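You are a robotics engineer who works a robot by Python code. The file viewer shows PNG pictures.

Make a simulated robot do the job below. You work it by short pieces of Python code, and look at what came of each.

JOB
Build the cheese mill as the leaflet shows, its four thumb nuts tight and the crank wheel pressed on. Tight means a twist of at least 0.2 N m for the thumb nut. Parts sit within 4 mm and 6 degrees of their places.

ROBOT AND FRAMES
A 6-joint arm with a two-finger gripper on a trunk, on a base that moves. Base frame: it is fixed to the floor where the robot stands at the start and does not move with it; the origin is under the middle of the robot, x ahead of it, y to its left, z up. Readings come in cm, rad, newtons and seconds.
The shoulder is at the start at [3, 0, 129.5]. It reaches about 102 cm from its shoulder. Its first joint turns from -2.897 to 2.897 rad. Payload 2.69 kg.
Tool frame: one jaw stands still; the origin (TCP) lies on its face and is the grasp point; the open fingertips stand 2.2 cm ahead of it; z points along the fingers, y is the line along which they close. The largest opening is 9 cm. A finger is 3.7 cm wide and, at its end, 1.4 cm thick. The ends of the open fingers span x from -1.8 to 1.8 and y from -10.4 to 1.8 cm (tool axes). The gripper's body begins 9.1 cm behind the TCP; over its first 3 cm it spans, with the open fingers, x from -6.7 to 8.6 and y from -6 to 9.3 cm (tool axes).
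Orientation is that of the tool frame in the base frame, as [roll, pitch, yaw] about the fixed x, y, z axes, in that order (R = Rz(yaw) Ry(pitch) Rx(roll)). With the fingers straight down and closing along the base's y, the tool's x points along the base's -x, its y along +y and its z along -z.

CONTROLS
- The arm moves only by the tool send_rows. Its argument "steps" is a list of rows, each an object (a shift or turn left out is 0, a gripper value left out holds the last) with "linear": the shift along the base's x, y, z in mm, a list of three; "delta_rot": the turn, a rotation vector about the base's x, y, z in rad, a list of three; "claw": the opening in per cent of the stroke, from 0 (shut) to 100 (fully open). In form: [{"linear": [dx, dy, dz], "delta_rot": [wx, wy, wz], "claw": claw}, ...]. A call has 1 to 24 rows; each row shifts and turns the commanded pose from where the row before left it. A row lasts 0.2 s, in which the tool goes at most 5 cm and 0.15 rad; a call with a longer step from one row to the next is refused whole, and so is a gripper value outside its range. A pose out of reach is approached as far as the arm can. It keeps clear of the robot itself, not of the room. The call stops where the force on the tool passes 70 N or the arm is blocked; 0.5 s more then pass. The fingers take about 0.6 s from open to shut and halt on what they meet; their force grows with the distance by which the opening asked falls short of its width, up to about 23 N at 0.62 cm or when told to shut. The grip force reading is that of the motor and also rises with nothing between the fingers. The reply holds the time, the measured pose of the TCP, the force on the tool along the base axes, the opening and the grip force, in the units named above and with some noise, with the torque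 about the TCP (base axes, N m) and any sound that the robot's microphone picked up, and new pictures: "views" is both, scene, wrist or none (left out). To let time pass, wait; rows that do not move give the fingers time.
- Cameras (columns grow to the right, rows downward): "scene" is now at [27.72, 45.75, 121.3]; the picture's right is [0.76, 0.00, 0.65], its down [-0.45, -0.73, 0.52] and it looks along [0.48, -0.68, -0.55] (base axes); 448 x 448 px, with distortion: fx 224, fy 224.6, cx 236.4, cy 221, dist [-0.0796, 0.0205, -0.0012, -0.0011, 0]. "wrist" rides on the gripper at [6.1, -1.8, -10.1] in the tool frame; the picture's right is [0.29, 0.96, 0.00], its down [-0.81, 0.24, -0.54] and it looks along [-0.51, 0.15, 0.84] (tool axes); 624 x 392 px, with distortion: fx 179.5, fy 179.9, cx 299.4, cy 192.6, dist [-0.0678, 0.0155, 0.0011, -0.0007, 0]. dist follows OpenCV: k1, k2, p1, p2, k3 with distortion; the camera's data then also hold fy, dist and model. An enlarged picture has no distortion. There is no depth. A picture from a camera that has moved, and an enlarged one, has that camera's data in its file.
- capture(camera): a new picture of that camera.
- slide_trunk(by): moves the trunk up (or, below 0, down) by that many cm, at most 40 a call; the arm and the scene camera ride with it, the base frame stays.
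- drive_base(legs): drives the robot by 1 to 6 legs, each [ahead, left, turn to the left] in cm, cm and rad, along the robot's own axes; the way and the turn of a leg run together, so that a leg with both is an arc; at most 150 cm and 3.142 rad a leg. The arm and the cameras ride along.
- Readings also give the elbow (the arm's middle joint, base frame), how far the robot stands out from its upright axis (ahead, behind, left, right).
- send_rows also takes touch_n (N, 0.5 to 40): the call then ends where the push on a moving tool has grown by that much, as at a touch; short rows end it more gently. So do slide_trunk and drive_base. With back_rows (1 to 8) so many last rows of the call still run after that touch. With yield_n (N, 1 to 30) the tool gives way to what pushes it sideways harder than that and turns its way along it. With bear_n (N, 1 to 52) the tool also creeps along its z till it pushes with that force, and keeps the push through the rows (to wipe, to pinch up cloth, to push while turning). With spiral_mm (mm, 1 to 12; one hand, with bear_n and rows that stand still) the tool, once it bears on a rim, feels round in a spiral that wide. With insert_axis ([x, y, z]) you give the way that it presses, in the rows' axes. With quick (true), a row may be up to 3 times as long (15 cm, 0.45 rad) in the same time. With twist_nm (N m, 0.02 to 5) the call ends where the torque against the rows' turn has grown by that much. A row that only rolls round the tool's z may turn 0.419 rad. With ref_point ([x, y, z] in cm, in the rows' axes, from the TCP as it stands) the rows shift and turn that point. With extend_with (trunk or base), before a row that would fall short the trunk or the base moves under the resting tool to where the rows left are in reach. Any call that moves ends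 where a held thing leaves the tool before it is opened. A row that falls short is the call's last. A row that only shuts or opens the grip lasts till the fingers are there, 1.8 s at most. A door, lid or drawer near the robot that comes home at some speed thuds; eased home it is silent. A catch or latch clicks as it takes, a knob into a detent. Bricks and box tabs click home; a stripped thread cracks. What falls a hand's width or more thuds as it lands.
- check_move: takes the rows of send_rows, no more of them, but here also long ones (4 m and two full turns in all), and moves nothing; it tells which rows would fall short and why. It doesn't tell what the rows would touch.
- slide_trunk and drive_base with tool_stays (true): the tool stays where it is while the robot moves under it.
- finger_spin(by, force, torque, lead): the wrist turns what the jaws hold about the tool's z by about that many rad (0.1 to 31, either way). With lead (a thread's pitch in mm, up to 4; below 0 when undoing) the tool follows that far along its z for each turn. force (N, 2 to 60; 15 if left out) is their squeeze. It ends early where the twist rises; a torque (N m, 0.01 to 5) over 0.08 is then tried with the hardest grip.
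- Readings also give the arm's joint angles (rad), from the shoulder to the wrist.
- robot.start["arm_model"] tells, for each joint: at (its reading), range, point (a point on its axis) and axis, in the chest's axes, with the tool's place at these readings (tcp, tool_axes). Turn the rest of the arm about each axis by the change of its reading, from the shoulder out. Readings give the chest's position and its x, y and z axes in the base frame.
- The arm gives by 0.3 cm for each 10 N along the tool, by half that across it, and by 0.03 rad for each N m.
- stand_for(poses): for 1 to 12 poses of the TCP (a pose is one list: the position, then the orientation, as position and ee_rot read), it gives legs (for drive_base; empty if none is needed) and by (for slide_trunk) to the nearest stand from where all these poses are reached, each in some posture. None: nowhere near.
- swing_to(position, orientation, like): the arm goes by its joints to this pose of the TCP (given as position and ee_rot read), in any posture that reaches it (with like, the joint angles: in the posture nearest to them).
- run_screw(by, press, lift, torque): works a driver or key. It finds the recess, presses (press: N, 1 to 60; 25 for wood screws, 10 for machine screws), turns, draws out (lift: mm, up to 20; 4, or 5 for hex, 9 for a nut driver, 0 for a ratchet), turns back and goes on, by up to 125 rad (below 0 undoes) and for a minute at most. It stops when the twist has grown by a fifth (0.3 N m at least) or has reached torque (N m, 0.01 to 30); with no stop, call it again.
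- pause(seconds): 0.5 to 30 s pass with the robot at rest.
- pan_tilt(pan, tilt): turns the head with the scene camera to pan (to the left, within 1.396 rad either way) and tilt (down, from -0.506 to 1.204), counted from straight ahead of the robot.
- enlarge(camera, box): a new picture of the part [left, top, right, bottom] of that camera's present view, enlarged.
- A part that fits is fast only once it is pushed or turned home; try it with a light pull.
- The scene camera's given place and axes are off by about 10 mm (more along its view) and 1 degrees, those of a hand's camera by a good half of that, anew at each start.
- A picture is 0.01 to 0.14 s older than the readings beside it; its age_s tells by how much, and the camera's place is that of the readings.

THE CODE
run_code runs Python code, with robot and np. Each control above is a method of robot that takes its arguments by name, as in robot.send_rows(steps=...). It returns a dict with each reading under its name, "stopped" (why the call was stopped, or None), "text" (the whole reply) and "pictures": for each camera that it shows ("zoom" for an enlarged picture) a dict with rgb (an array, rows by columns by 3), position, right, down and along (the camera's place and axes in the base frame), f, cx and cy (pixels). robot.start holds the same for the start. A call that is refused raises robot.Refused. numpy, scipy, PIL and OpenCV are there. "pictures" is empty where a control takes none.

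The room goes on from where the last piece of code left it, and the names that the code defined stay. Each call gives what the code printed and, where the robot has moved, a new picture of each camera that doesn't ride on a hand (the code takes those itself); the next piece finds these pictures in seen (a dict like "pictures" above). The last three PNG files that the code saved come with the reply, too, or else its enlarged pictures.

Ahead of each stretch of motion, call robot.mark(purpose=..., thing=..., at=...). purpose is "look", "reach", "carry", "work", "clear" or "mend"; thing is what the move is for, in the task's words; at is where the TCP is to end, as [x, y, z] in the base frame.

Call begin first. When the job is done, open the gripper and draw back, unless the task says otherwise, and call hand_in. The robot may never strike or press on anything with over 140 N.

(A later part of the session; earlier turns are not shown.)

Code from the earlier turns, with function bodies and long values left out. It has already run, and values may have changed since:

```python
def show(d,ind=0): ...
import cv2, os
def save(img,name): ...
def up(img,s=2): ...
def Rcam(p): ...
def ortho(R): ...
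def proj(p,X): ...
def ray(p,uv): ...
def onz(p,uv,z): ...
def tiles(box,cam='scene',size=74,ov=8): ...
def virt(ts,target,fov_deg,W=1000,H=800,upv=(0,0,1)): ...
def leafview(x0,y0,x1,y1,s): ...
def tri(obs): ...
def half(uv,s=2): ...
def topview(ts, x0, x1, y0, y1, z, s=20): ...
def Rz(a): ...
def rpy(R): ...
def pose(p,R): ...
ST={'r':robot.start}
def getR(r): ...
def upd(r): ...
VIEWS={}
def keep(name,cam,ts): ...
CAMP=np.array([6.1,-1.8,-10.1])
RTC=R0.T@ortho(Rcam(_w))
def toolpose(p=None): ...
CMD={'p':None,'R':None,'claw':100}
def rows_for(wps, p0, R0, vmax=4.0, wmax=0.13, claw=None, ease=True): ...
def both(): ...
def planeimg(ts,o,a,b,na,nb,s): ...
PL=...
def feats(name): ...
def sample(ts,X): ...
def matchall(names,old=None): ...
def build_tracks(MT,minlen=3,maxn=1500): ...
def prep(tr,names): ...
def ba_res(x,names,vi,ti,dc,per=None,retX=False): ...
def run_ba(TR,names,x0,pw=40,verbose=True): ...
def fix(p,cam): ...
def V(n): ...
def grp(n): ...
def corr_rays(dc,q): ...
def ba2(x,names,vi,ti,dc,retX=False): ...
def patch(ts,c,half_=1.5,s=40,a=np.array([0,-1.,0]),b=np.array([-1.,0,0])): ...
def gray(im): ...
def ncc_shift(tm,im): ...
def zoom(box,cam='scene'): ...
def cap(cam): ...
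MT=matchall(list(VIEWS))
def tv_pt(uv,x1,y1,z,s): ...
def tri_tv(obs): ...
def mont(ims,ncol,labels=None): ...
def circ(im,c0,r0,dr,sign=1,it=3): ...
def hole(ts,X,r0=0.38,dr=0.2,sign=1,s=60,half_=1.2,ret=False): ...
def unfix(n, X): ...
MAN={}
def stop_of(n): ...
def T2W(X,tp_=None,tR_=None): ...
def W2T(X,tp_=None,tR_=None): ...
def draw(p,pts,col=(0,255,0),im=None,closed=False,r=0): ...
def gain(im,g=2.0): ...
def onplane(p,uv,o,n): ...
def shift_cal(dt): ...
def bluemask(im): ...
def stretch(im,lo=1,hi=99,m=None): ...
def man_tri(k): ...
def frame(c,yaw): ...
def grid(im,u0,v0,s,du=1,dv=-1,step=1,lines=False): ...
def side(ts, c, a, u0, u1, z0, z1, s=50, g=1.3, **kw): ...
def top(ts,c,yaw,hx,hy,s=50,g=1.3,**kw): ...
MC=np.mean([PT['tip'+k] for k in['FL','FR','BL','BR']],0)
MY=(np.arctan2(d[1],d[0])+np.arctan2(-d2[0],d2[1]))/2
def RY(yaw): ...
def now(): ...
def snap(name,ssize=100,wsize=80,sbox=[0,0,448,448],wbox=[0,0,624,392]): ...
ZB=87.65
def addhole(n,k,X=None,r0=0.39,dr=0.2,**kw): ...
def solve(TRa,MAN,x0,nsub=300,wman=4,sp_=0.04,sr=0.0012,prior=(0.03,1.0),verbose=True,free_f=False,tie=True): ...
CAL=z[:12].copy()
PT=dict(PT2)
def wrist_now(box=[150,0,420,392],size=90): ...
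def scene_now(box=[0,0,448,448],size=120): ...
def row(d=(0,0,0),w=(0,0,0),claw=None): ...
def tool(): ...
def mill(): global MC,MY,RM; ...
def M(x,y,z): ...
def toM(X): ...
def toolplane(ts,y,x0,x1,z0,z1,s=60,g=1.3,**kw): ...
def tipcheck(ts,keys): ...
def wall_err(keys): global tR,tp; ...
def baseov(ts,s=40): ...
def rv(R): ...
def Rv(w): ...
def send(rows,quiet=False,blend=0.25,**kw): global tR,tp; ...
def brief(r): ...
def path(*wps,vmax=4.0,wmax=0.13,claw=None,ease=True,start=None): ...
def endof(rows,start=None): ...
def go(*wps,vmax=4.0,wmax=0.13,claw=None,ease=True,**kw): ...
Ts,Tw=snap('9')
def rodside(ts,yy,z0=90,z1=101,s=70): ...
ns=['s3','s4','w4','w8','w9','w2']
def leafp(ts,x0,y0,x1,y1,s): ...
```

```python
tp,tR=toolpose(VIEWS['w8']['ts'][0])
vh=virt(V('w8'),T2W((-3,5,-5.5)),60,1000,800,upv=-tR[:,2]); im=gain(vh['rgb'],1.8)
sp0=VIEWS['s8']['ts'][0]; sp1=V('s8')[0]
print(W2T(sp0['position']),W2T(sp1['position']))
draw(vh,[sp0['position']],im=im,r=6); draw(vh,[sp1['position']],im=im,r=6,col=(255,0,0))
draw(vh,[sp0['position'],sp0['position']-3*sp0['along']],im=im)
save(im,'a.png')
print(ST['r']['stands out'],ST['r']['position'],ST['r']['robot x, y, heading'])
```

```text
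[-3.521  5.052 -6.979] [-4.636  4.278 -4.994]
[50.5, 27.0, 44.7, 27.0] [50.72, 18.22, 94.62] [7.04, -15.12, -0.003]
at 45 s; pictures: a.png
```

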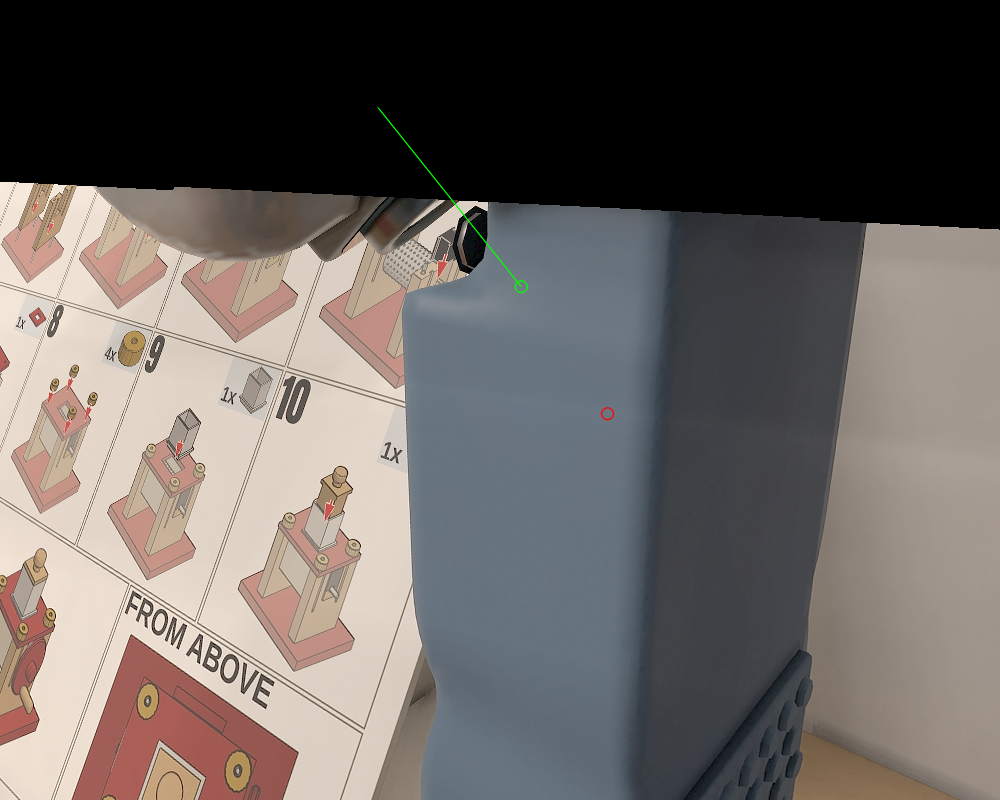

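```python
robot.mark(purpose='clear',thing='second side wall',at=M(0,-4.2,104.5).tolist())
rows=[row(claw=38),row(RM@[0,0.3,0.3])]
rows+=path((M(0,-4.2,104),None),vmax=3.5,start=endof(rows))
r=send(rows)
bc=np.array([66.32,-23.2,87.95]); by=np.radians(-43.3)
gb=bc+Rz(by)@[-0.5,1.6,0]
robot.mark(purpose='reach',thing='first brass bearing',at=[gb[0],gb[1],88.7])
r=go((M(1.5,-8,105),None),((63,-14,101),RY(by)),((gb[0],gb[1],98),None),((gb[0],gb[1],96),None),vmax=4)
Ts,Tw=snap('10'); both()
save(np.hstack([top(Tw,bc,by,3,3,110,g=1.7),top(Ts,bc,by,3,3,110,g=1.7)]),'a.png')
```

```text
t 47.2 F [0.8, -1.1, -0.1] T [0.04, 0.03, 0.02] w 3.42 gf 0.0 q [-0.686, 0.705, 0.0, 1.88, 0.0, 0.557, 0.616]
   tool [ 50.754  18.264 104.049] rv [-0.001  0.002  0.07 ] err [ 0.013 -0.176  0.037] [-0.     0.001  0.002]
t 50.9 F [-0.2, 0.3, -0.3] T [0.05, 0.04, -0.04] w 3.42 gf 0.1 q [0.113, 0.932, 0.0, 1.688, 0.0, 0.518, 0.641]
   tool [ 67.071 -21.646  95.856] rv [-0.001 -0.003 -0.754] err [ 0.013  0.035 -0.108] [-0.001 -0.002  0.002]
at 51 s; pictures: scene, both.png, a.png
```

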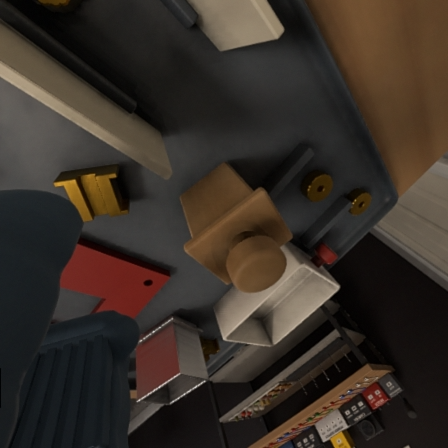

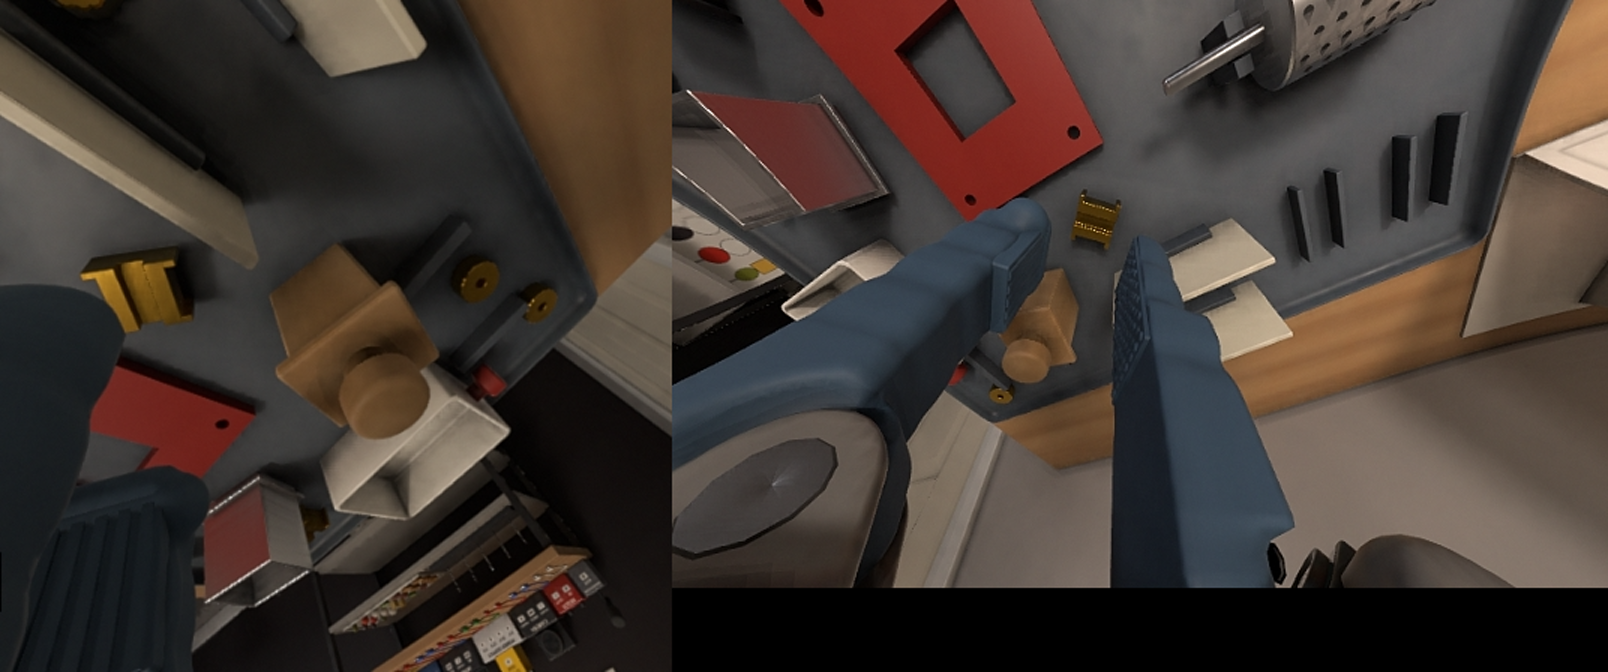

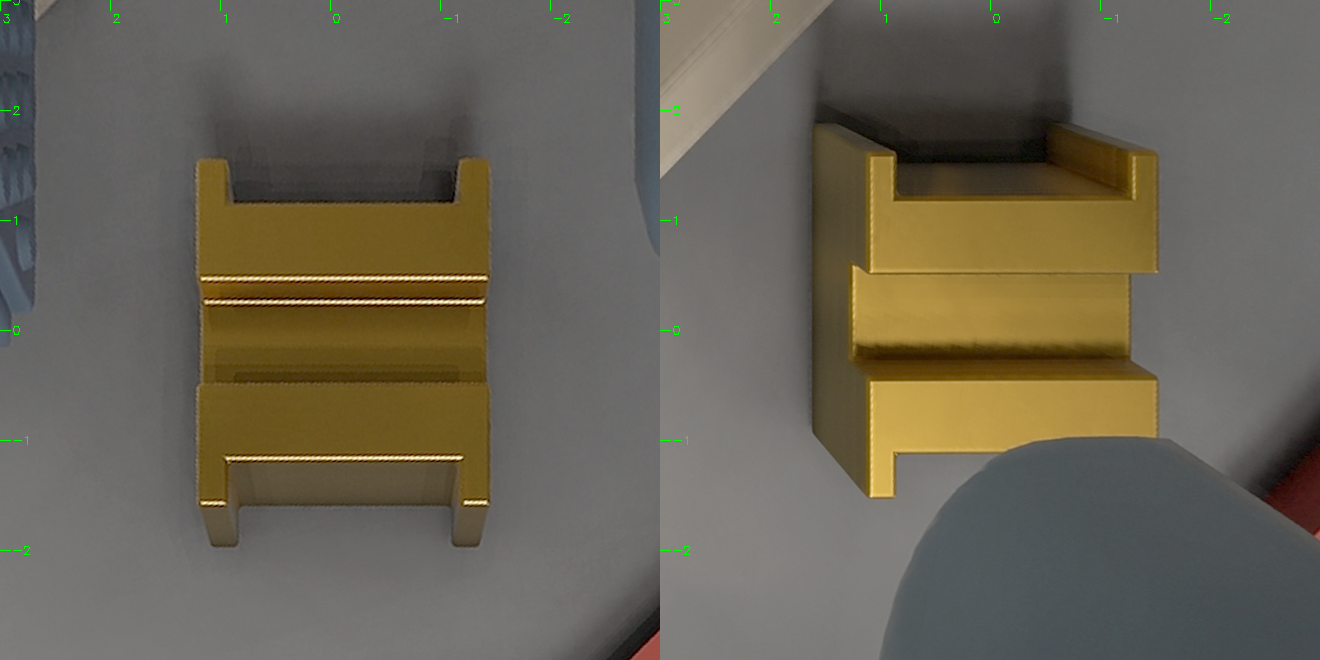

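```python
ims=[addhole('w10','ph0',r0=0.37),addhole('w10','ph1',r0=0.37),addhole('s10','ph1',r0=0.37),addhole('w10','ph3',r0=0.37,dr=0.25)]
save(mont(ims,5),'h.png')
for n in ['w5','w6','s6','w7','s7','w8','w9','s9']: feats(n)
MT=matchall(list(VIEWS),MT); TRall=build_tracks(MT)
z,PT2=solve(TRall,MAN,CAL,prior=(0.15,1.0))
for k in PT2: print(k,PT2[k],PT2[k]-PT[k])
print(CAL,CAMP+RTC@z[:3])
```

```text
W [-0.233 -0.034  0.611] [-0.117  0.264 -0.29 ] S [ 0.324 -0.623  2.29 ] [ 0.468 -0.653  0.128] early [ 0.112  0.013 -0.041] [-0.241  2.484 -0.389] med 0.39 man 0.46 1.93
 stop 0 [0.019 0.026 0.021] [-0.209 -0.259  0.062]
 stop 1 [-0.04   0.003  0.051] [ 0.942 -1.017  0.782]
 stop 10 [-0.014 -0.008 -0.04 ] [-2.412 -1.543 -2.897]
 stop 2 [ 0.006  0.049 -0.087] [-1.551 -0.817 -0.351]
 stop 4 [ 0.019 -0.008  0.012] [ 1.345  1.87  -0.217]
 stop 5 [-0.008 -0.077 -0.053] [ 1.056 -2.411  2.044]
 stop 6 [-0.109 -0.032 -0.051] [ 0.913 -1.994  1.282]
 stop 7 [ 0.025 -0.022 -0.041] [-0.679  0.291 -0.793]
 stop 8 [0.022 0.093 0.123] [-0.838  2.304 -0.293]
 stop 9 [ 0.081 -0.023  0.064] [-0.546  4.91   0.431]
wh0 [76.828 -1.652 97.763] [-0.094 -0.118 -0.022]
wh1 [68.4   -2.002 97.806] [-0.097 -0.123 -0.   ]
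wh2 [77.156 -8.64  97.755] [-0.067 -0.129 -0.026]
wh3 [68.702 -9.001 97.786] [-0.087 -0.164 -0.023]
ph0 [ 60.832 -21.942  87.139] [-0.125 -0.194  0.055]
ph1 [ 61.069 -30.293  87.191] [-0.15  -0.148  0.139]
ph2 [ 49.839 -22.295  87.138] [-0.141 -0.189  0.1  ]
ph3 [ 50.101 -30.625  87.168] [-0.136 -0.186  0.124]
tipBL [ 54.178  28.369 100.739] [-0.08  -0.092 -0.04 ]
tipBR [ 54.92   17.389 100.756] [-0.085 -0.099 -0.01 ]
tipFL [ 45.81   27.794 100.759] [-0.085 -0.091 -0.003]
tipFR [ 46.555  16.826 100.779] [-0.088 -0.096  0.027]
[-0.192 -0.069  0.706 -0.008  0.006 -0.004  0.367 -0.677  2.278  0.011 -0.009  0.005] [ 5.748 -1.937 -9.565]
at 51 s; pictures: h.png
```

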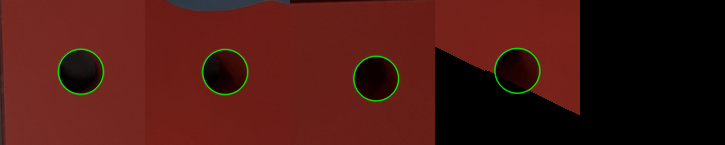

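```python
CAL=z[:12].copy(); PT=dict(PT2); mill(); print(MC,MY)
Ts,Tw=V('s10'),V('w10'); tp,tR=toolpose()
bc[2]=88.1
save(np.hstack([top(Tw,bc,by,2.5,2.5,130,g=1.7),top(Ts,bc,by,2.5,2.5,130,g=1.7)]),'a.png')
save(np.hstack([top(Tw,(70.9,-21,92.85),0,3,4,80,g=1.3),top(Ts,(70.9,-21,92.85),0,3,4,80,g=1.3)]),'b.png')
```

```text
[ 50.366  22.594 100.758] 0.06778872672728414
at 51 s; pictures: a.png, b.png
```

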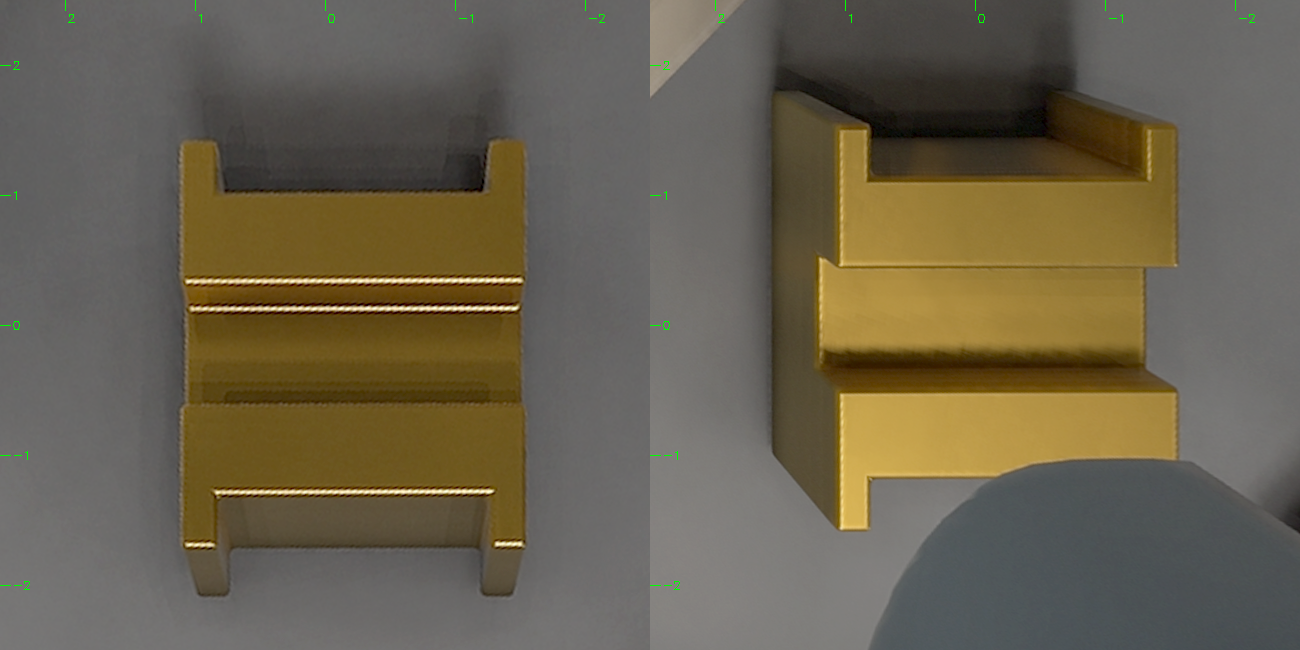

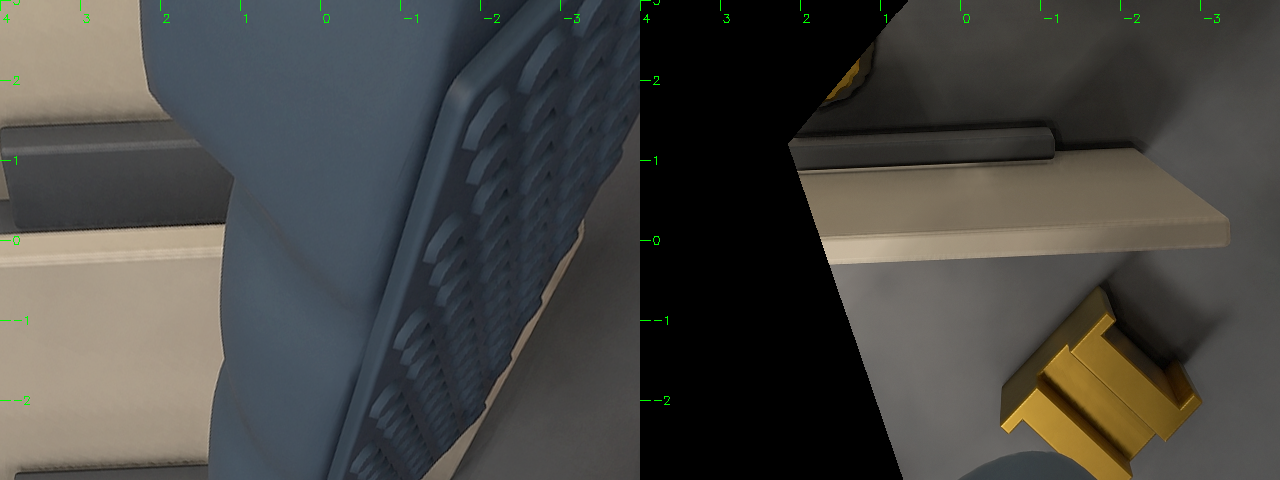

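```python
bc2=bc+Rz(by)@[-0.09,-0.23,0]
a=bc2+Rz(by)@[-0.45,1.6,0]; b=bc2+Rz(by)@[-0.45,1.45,0]
rows=path(((a[0],a[1],94.5),RY(by)),((a[0],a[1],91),None),((b[0],b[1],89.3),None),vmax=1.0,ease=False)+[row((0,0,-0.25))]*5
r=send(rows,touch_n=4)
Ts=scene_now([0,60,260,330],size=100); Tw=wrist_now([200,80,380,260]); both()
save(np.hstack([top(Tw,[bc2[0],bc2[1],88.0],by,2.5,2.5,130,g=1.7),top(Ts,[bc2[0],bc2[1],88.0],by,2.5,2.5,130,g=1.7)]),'a.png')
print((tp-bc2)@Rz(by))
```

```text
t 55.2 F [0.2, -1.2, 0.6] T [0.0, 0.0, 0.02] w 3.42 gf 0.1 q [0.119, 1.08, 0.0, 1.632, 0.0, 0.424, 0.637]
   >> stopped in row 12: the force on the tool changed by as much as was asked; the commanded pose now lies on the row's line, as far along as the tool got
   tool [ 66.776 -21.842  88.568] rv [ 0.    -0.003 -0.754] err [0.012 0.1   0.   ] [-0.001 -0.003  0.002]
[-0.51   1.531  0.468]
at 55 s; pictures: scene, both.png, a.png
```

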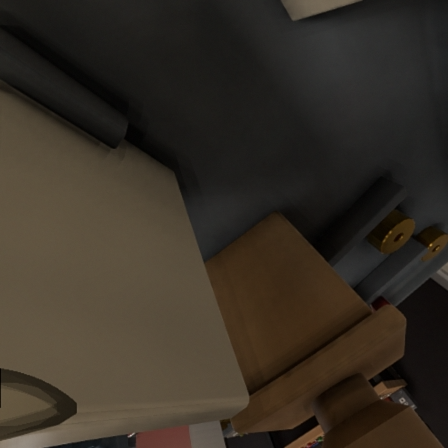

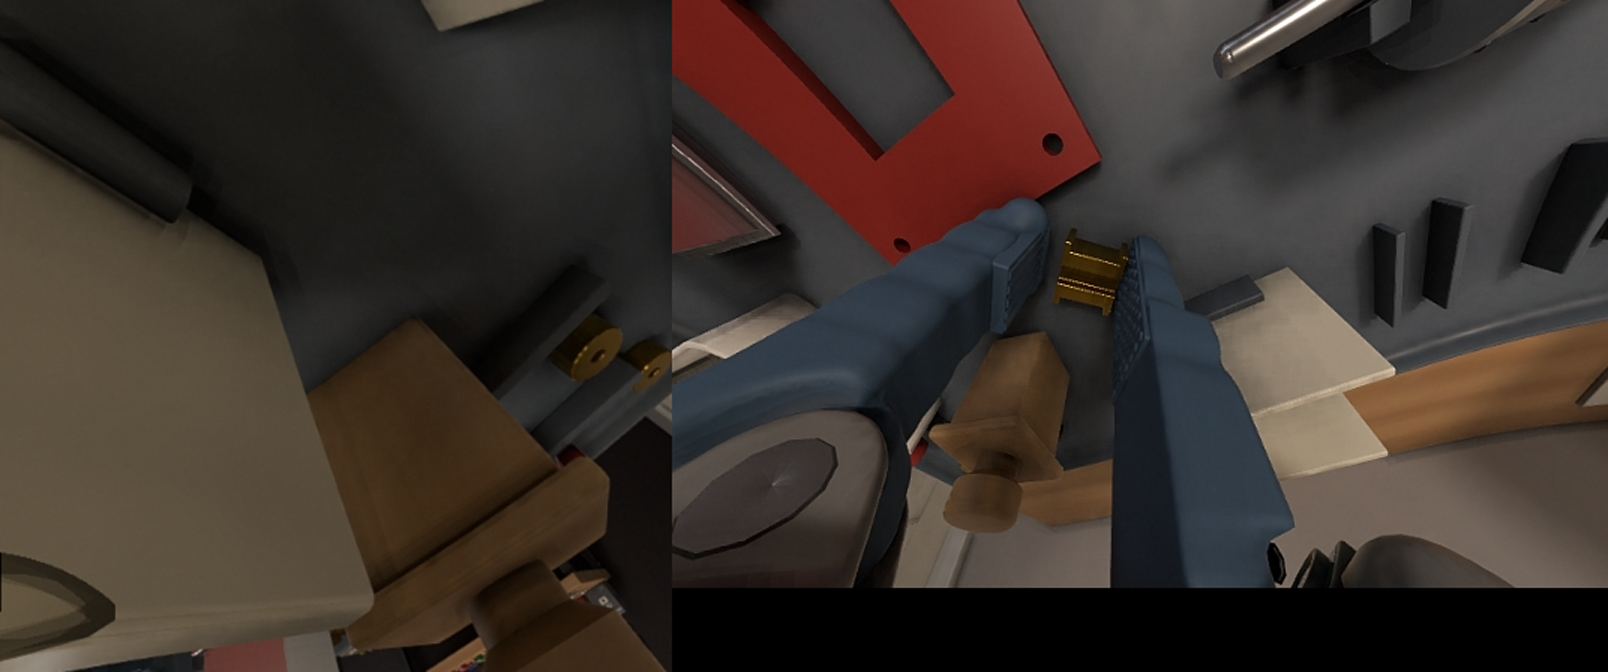

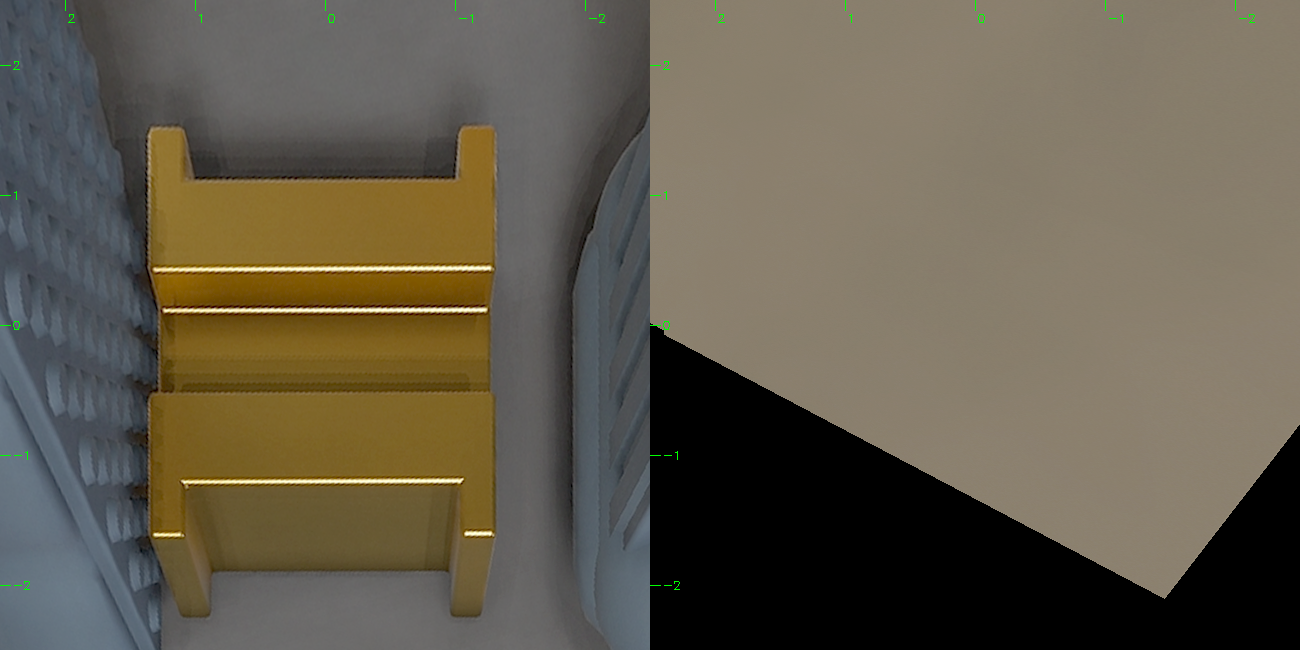

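```python
r=send([row(Rz(by)@[0,-0.12,0.06],claw=32),row(claw=0),row()])
Tw=wrist_now([200,80,380,260])
def tooltop(ts,c,hx,hy,s=130,g=1.7,**kw):
    # plane normal to the tool's z through tool point c; picture up = -x(tool), left = +y(tool)
    im=gain(planeimg(ts,T2W((c[0]-hx,c[1]+hy,c[2])),-tR[:,1],tR[:,0],2*hy,2*hx,s),g)
    return grid(im,c[1]+hy,c[0]-hx,s,du=-1,dv=1,**kw)
a0=tooltop(Tw,(0,-1.5,0.62),2.5,2.5,step=0.5)
if 2.3<r['grip_width']<2.8:
    ZW=ZB+11.4
    robot.mark(purpose='carry',thing='first brass bearing',at=M(-0.47,6.82,96.3).tolist())
    r=go((CMD['p']+[-0.1,0,4],None),(CMD['p']+[-0.6,0,8],None),((60,-2,104),RY(-0.3)),(M(0.5,-2,105),RY(MY)),(M(-0.47,6.0,104.5),None),(M(-0.47,6.82,103.5),None),(M(-0.47,6.82,101.9),None),vmax=3.6)
    Ts,Tw=snap('11'); both()
    save(np.hstack([a0,tooltop(Tw,(0,-1.5,0.62),2.5,2.5,step=0.5),tooltop(Ts,(0,-1.5,0.62),2.5,2.5,step=0.5)]),'a.png')
    save(np.hstack([top(Tw,M(0,5.5,ZW),MY,6.5,3,75,g=1.5),top(Ts,M(0,5.5,ZW),MY,6.5,3,75,g=1.5)]),'b.png')
```

```text
t 56.0 F [0.1, -0.4, 0.2] T [-0.03, -0.03, 0.01] w 2.63 gf 23.0 q [0.12, 1.079, 0.0, 1.635, 0.002, 0.424, 0.632]
   >> mean force: [-0.09, -0.21, 0.41]
   tool [ 66.667 -21.987  88.645] rv [ 0.001 -0.001 -0.755] err [-0.011  0.031  0.013] [ 0.    -0.001  0.   ]
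t 60.5 F [0.9, 0.0, -0.8] T [0.0, 0.01, 0.0] w 2.63 gf 22.7 q [-0.846, 0.852, 0.0, 1.632, 0.002, 0.653, 0.78]
   tool [ 49.463  29.505 101.799] rv [ 0.003 -0.001  0.066] err [ 0.021  0.104 -0.076] [ 0.002 -0.    -0.001]
at 60 s; pictures: scene, both.png, a.png, b.png
```

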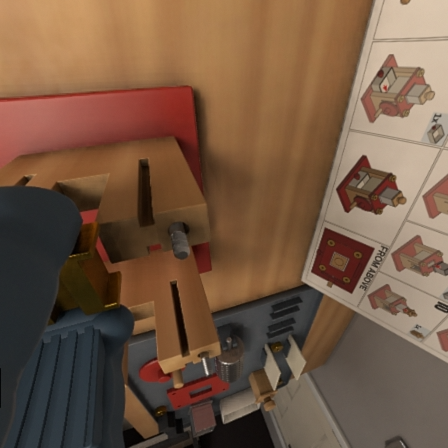

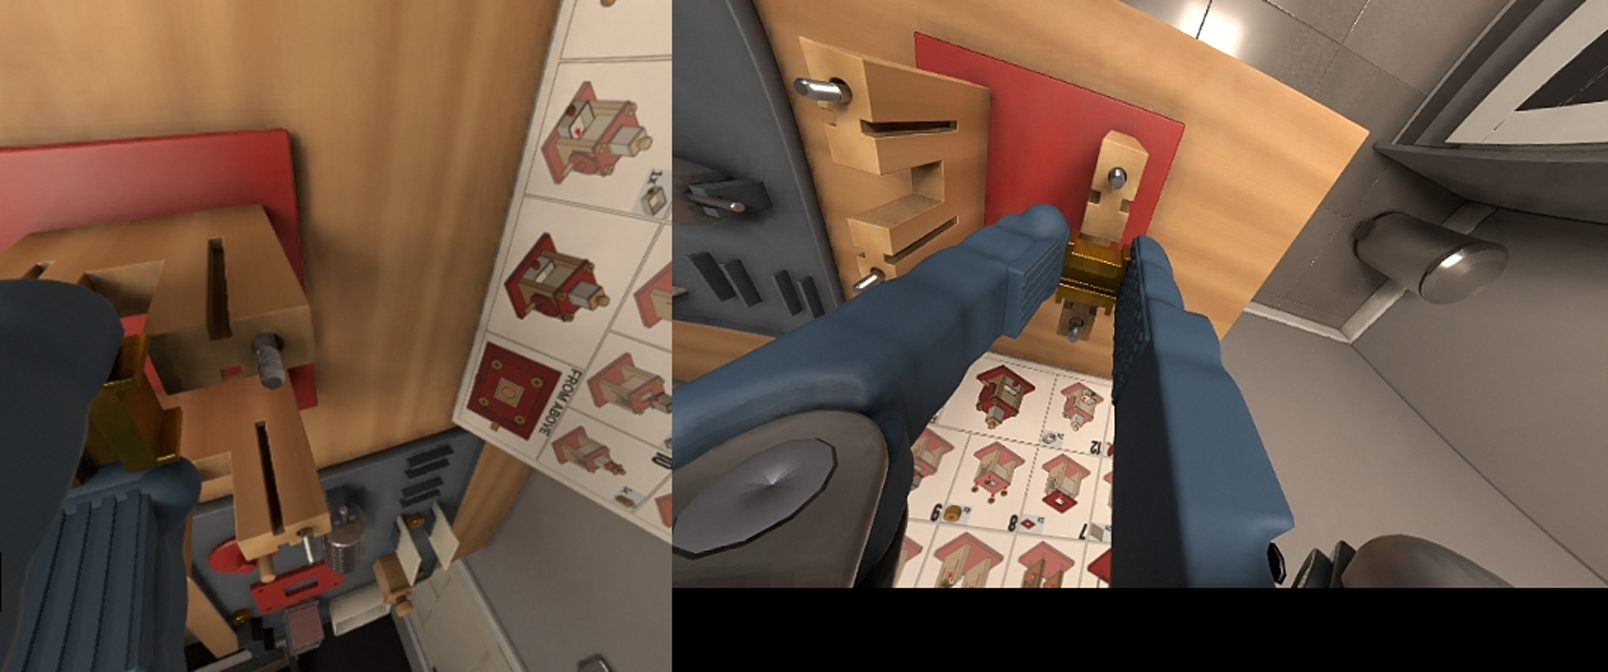

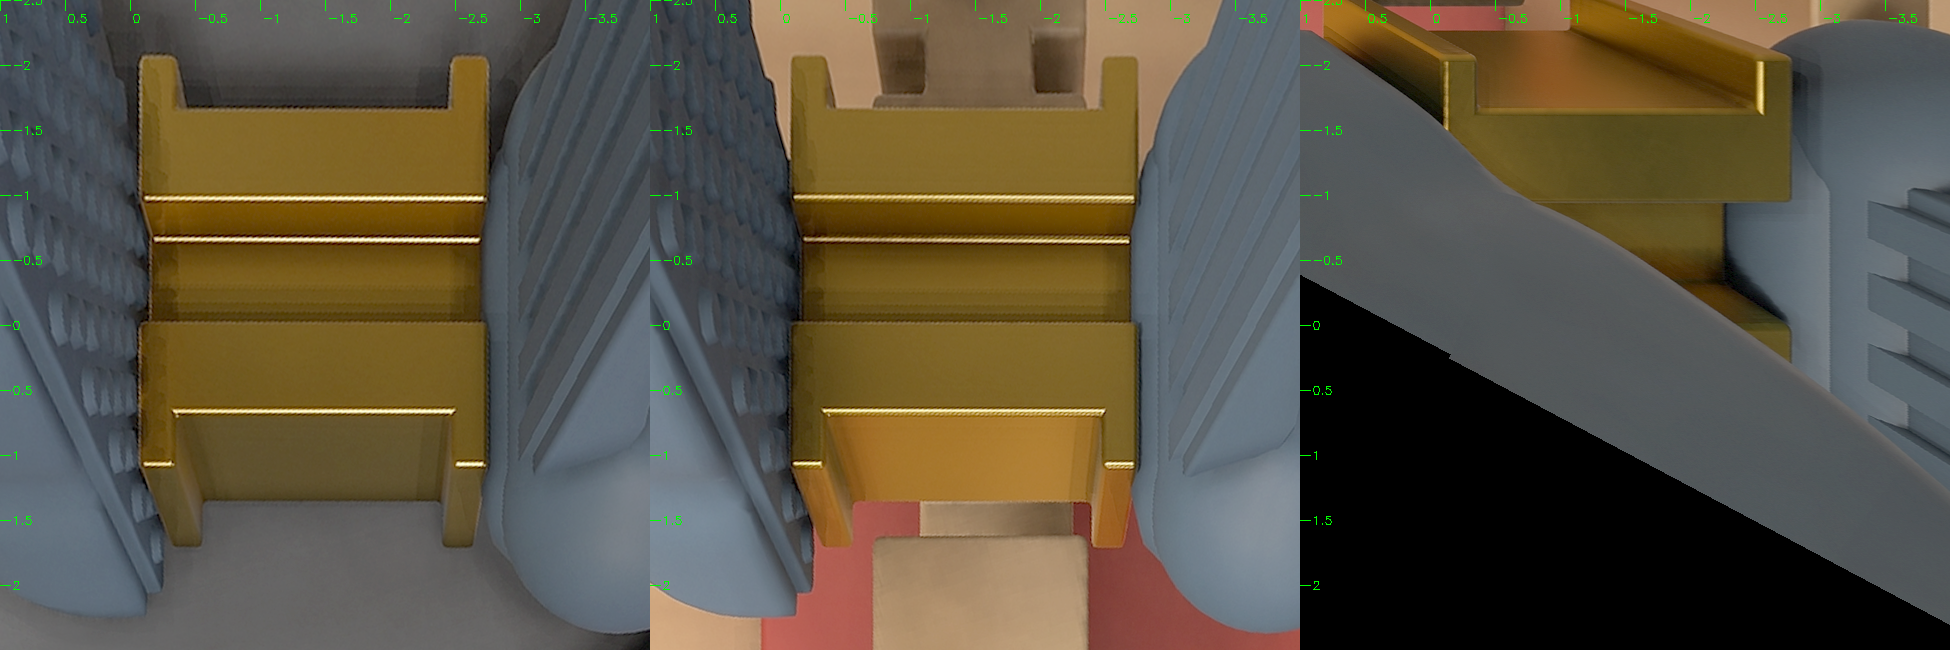

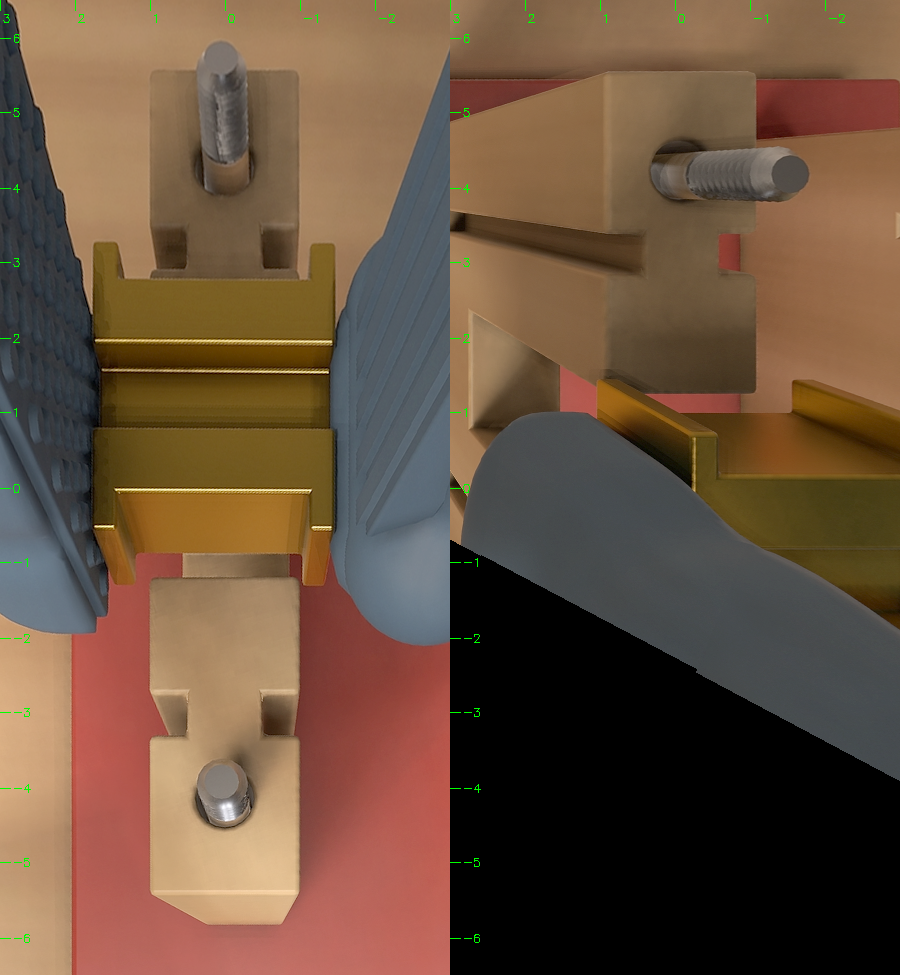

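```python
BC=np.array([-0.5,-1.41,2.23])
print(toM(T2W(BC)))
r=send([row(RM@[0.0,-0.07,-0.33])])
print(toM(T2W(BC)))
def wallview(yy,s=110,hx=3.6,hy=2.2,z=None):
    global Tw,Ts
    Tw=wrist_now([220,60,360,260],size=70); Ts=scene_now([0,150,230,340],size=100)
    zz=ZW if z is None else z
    save(np.hstack([top(Tw,M(0,yy,zz),MY,hx,hy,s,g=1.6,step=0.5),top(Ts,M(0,yy,zz),MY,hx,hy,s,g=1.6,step=0.5)]),'b.png')
wallview(5.5)
```

```text
[ 0.066  5.551 99.565]
t 61.9 F [-0.1, 0.6, -0.6] T [0.06, -0.02, -0.03] w 2.63 gf 22.7 q [-0.845, 0.857, 0.0, 1.635, 0.0, 0.649, 0.778]
   tool [ 49.393  29.319 101.543] rv [-0.    -0.001  0.066] err [-0.04  -0.01  -0.001] [-0.001 -0.    -0.001]
[-0.016  5.363 99.313]
at 62 s; pictures: scene, b.png
```

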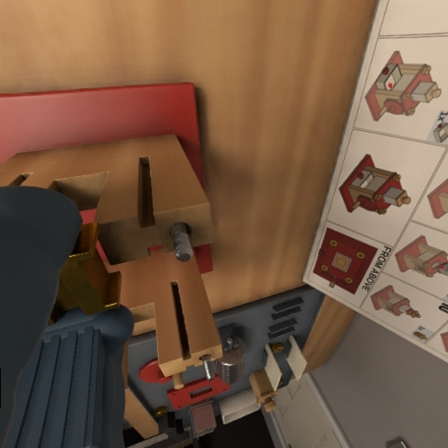

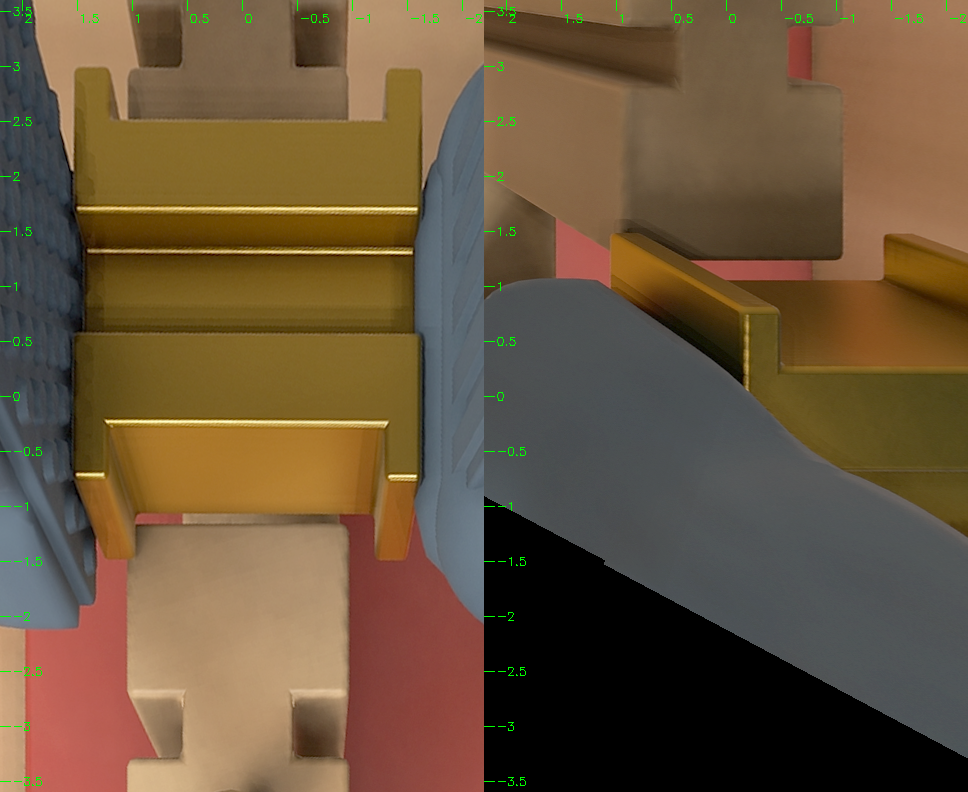

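```python
r=send([row(RM@[0.05,0.12,-0.05]),row()])
print(toM(T2W(BC))); wallview(5.5)
```

```text
t 62.4 F [-0.2, 0.5, -0.8] T [0.03, 0.0, 0.01] w 2.63 gf 22.8 q [-0.845, 0.86, 0.0, 1.628, 0.0, 0.651, 0.778]
   tool [ 49.534  29.48  101.27 ] rv [-0.003  0.001  0.065] err [ 0.045  0.021 -0.169] [-0.003  0.001 -0.001]
[ 0.131  5.507 99.044]
at 62 s; pictures: scene, b.png
```

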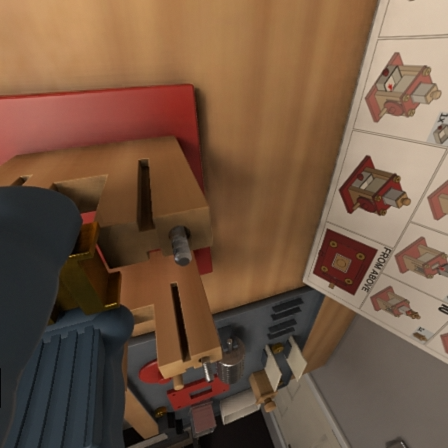

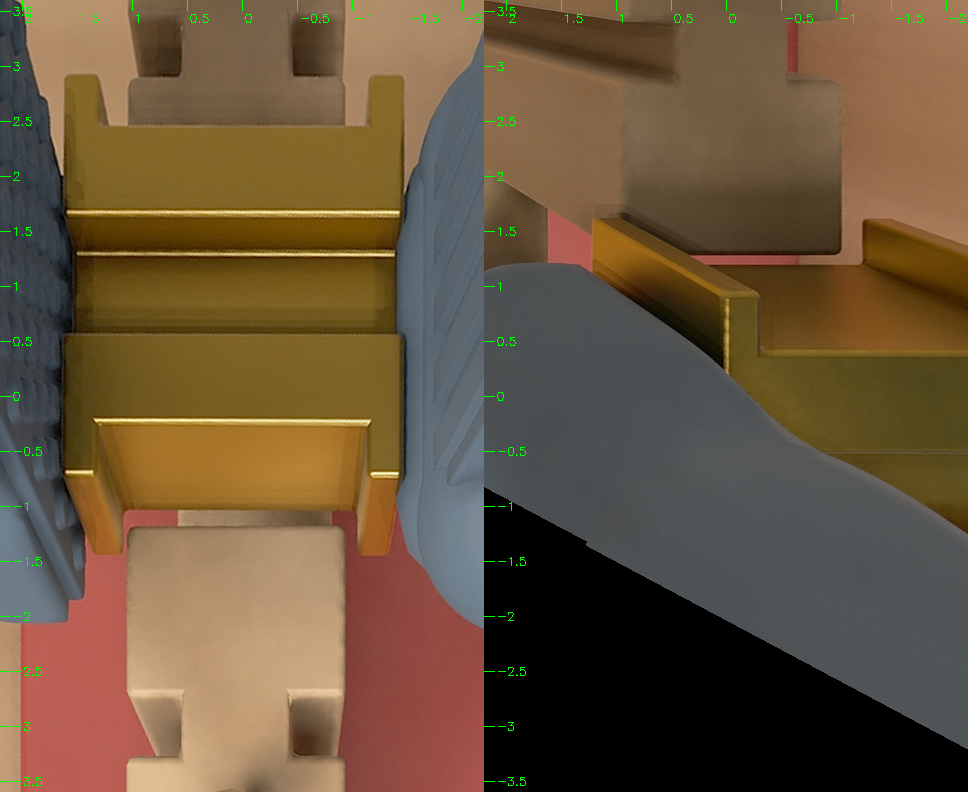

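```python
r=send([row((0,0,-0.3))]*2+[row((0,0,-0.8))]*5+[row((0,0,-0.3))]*3,touch_n=6)
print(toM(T2W(BC))); both()
```

```text
t 65.7 F [0.3, 0.7, 0.3] T [0.0, 0.04, 0.0] w 2.63 gf 22.7 q [-0.846, 0.951, 0.0, 1.611, 0.0, 0.578, 0.78]
   >> stopped in row 10: the force on the tool changed by as much as was asked; the commanded pose now lies on the row's line, as far along as the tool got
   tool [49.443 29.53  96.531] rv [-0.001 -0.     0.066] err [-0.046  0.071  0.   ] [-0.    -0.    -0.001]
[ 0.047  5.569 94.303]
at 66 s; pictures: scene, both.png
```

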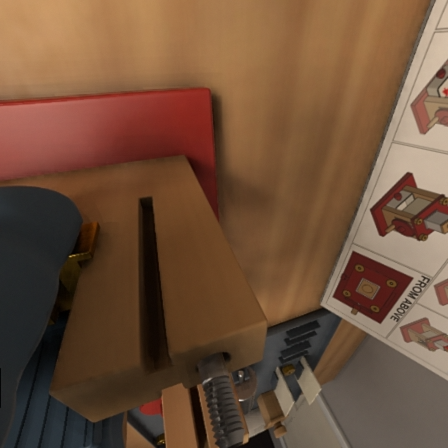

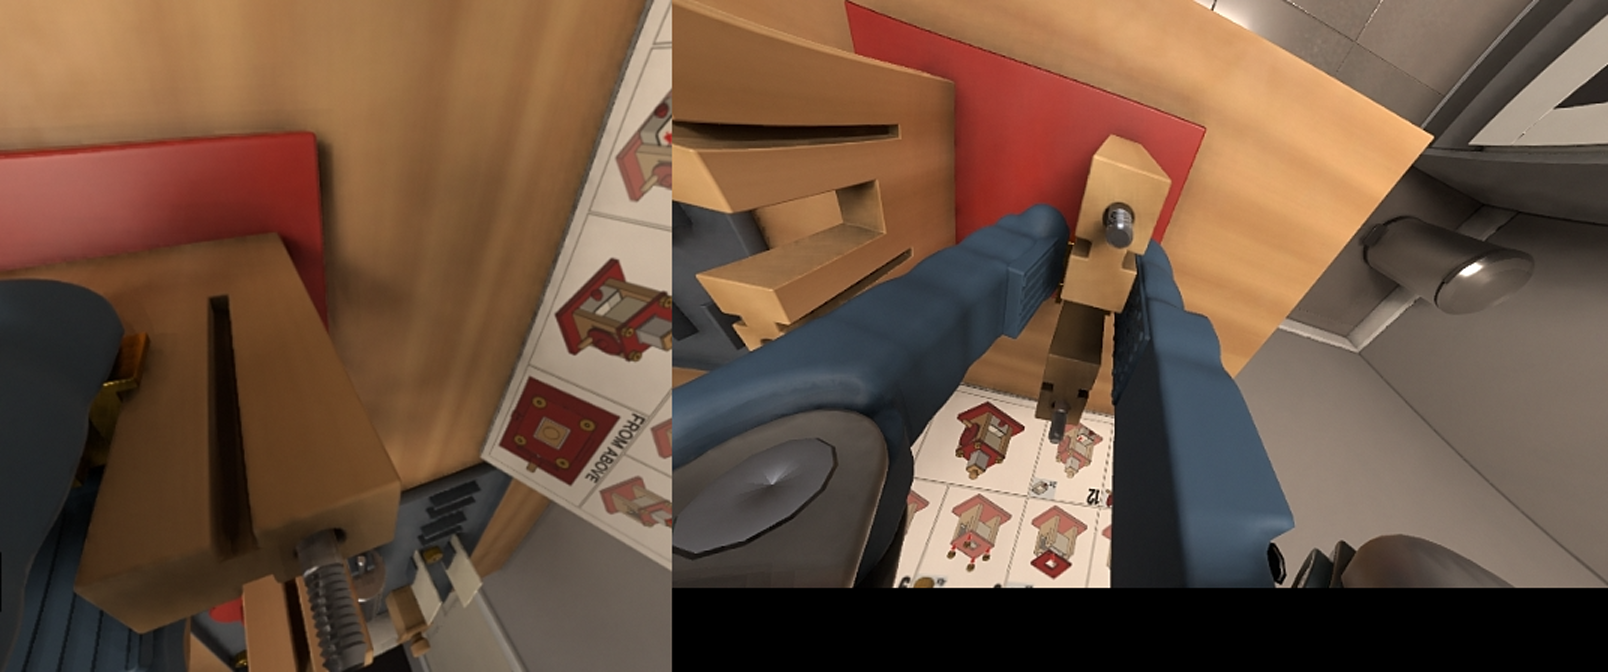

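```python
ns=['s0','s1','s10','s11','w10','s4']
save(mont([top(V(n),(55,-44,88.0),0,12,9,28,g=1.8,step=2) for n in ns],3,ns),'a.png')
```

```text
at 66 s; pictures: a.png
```

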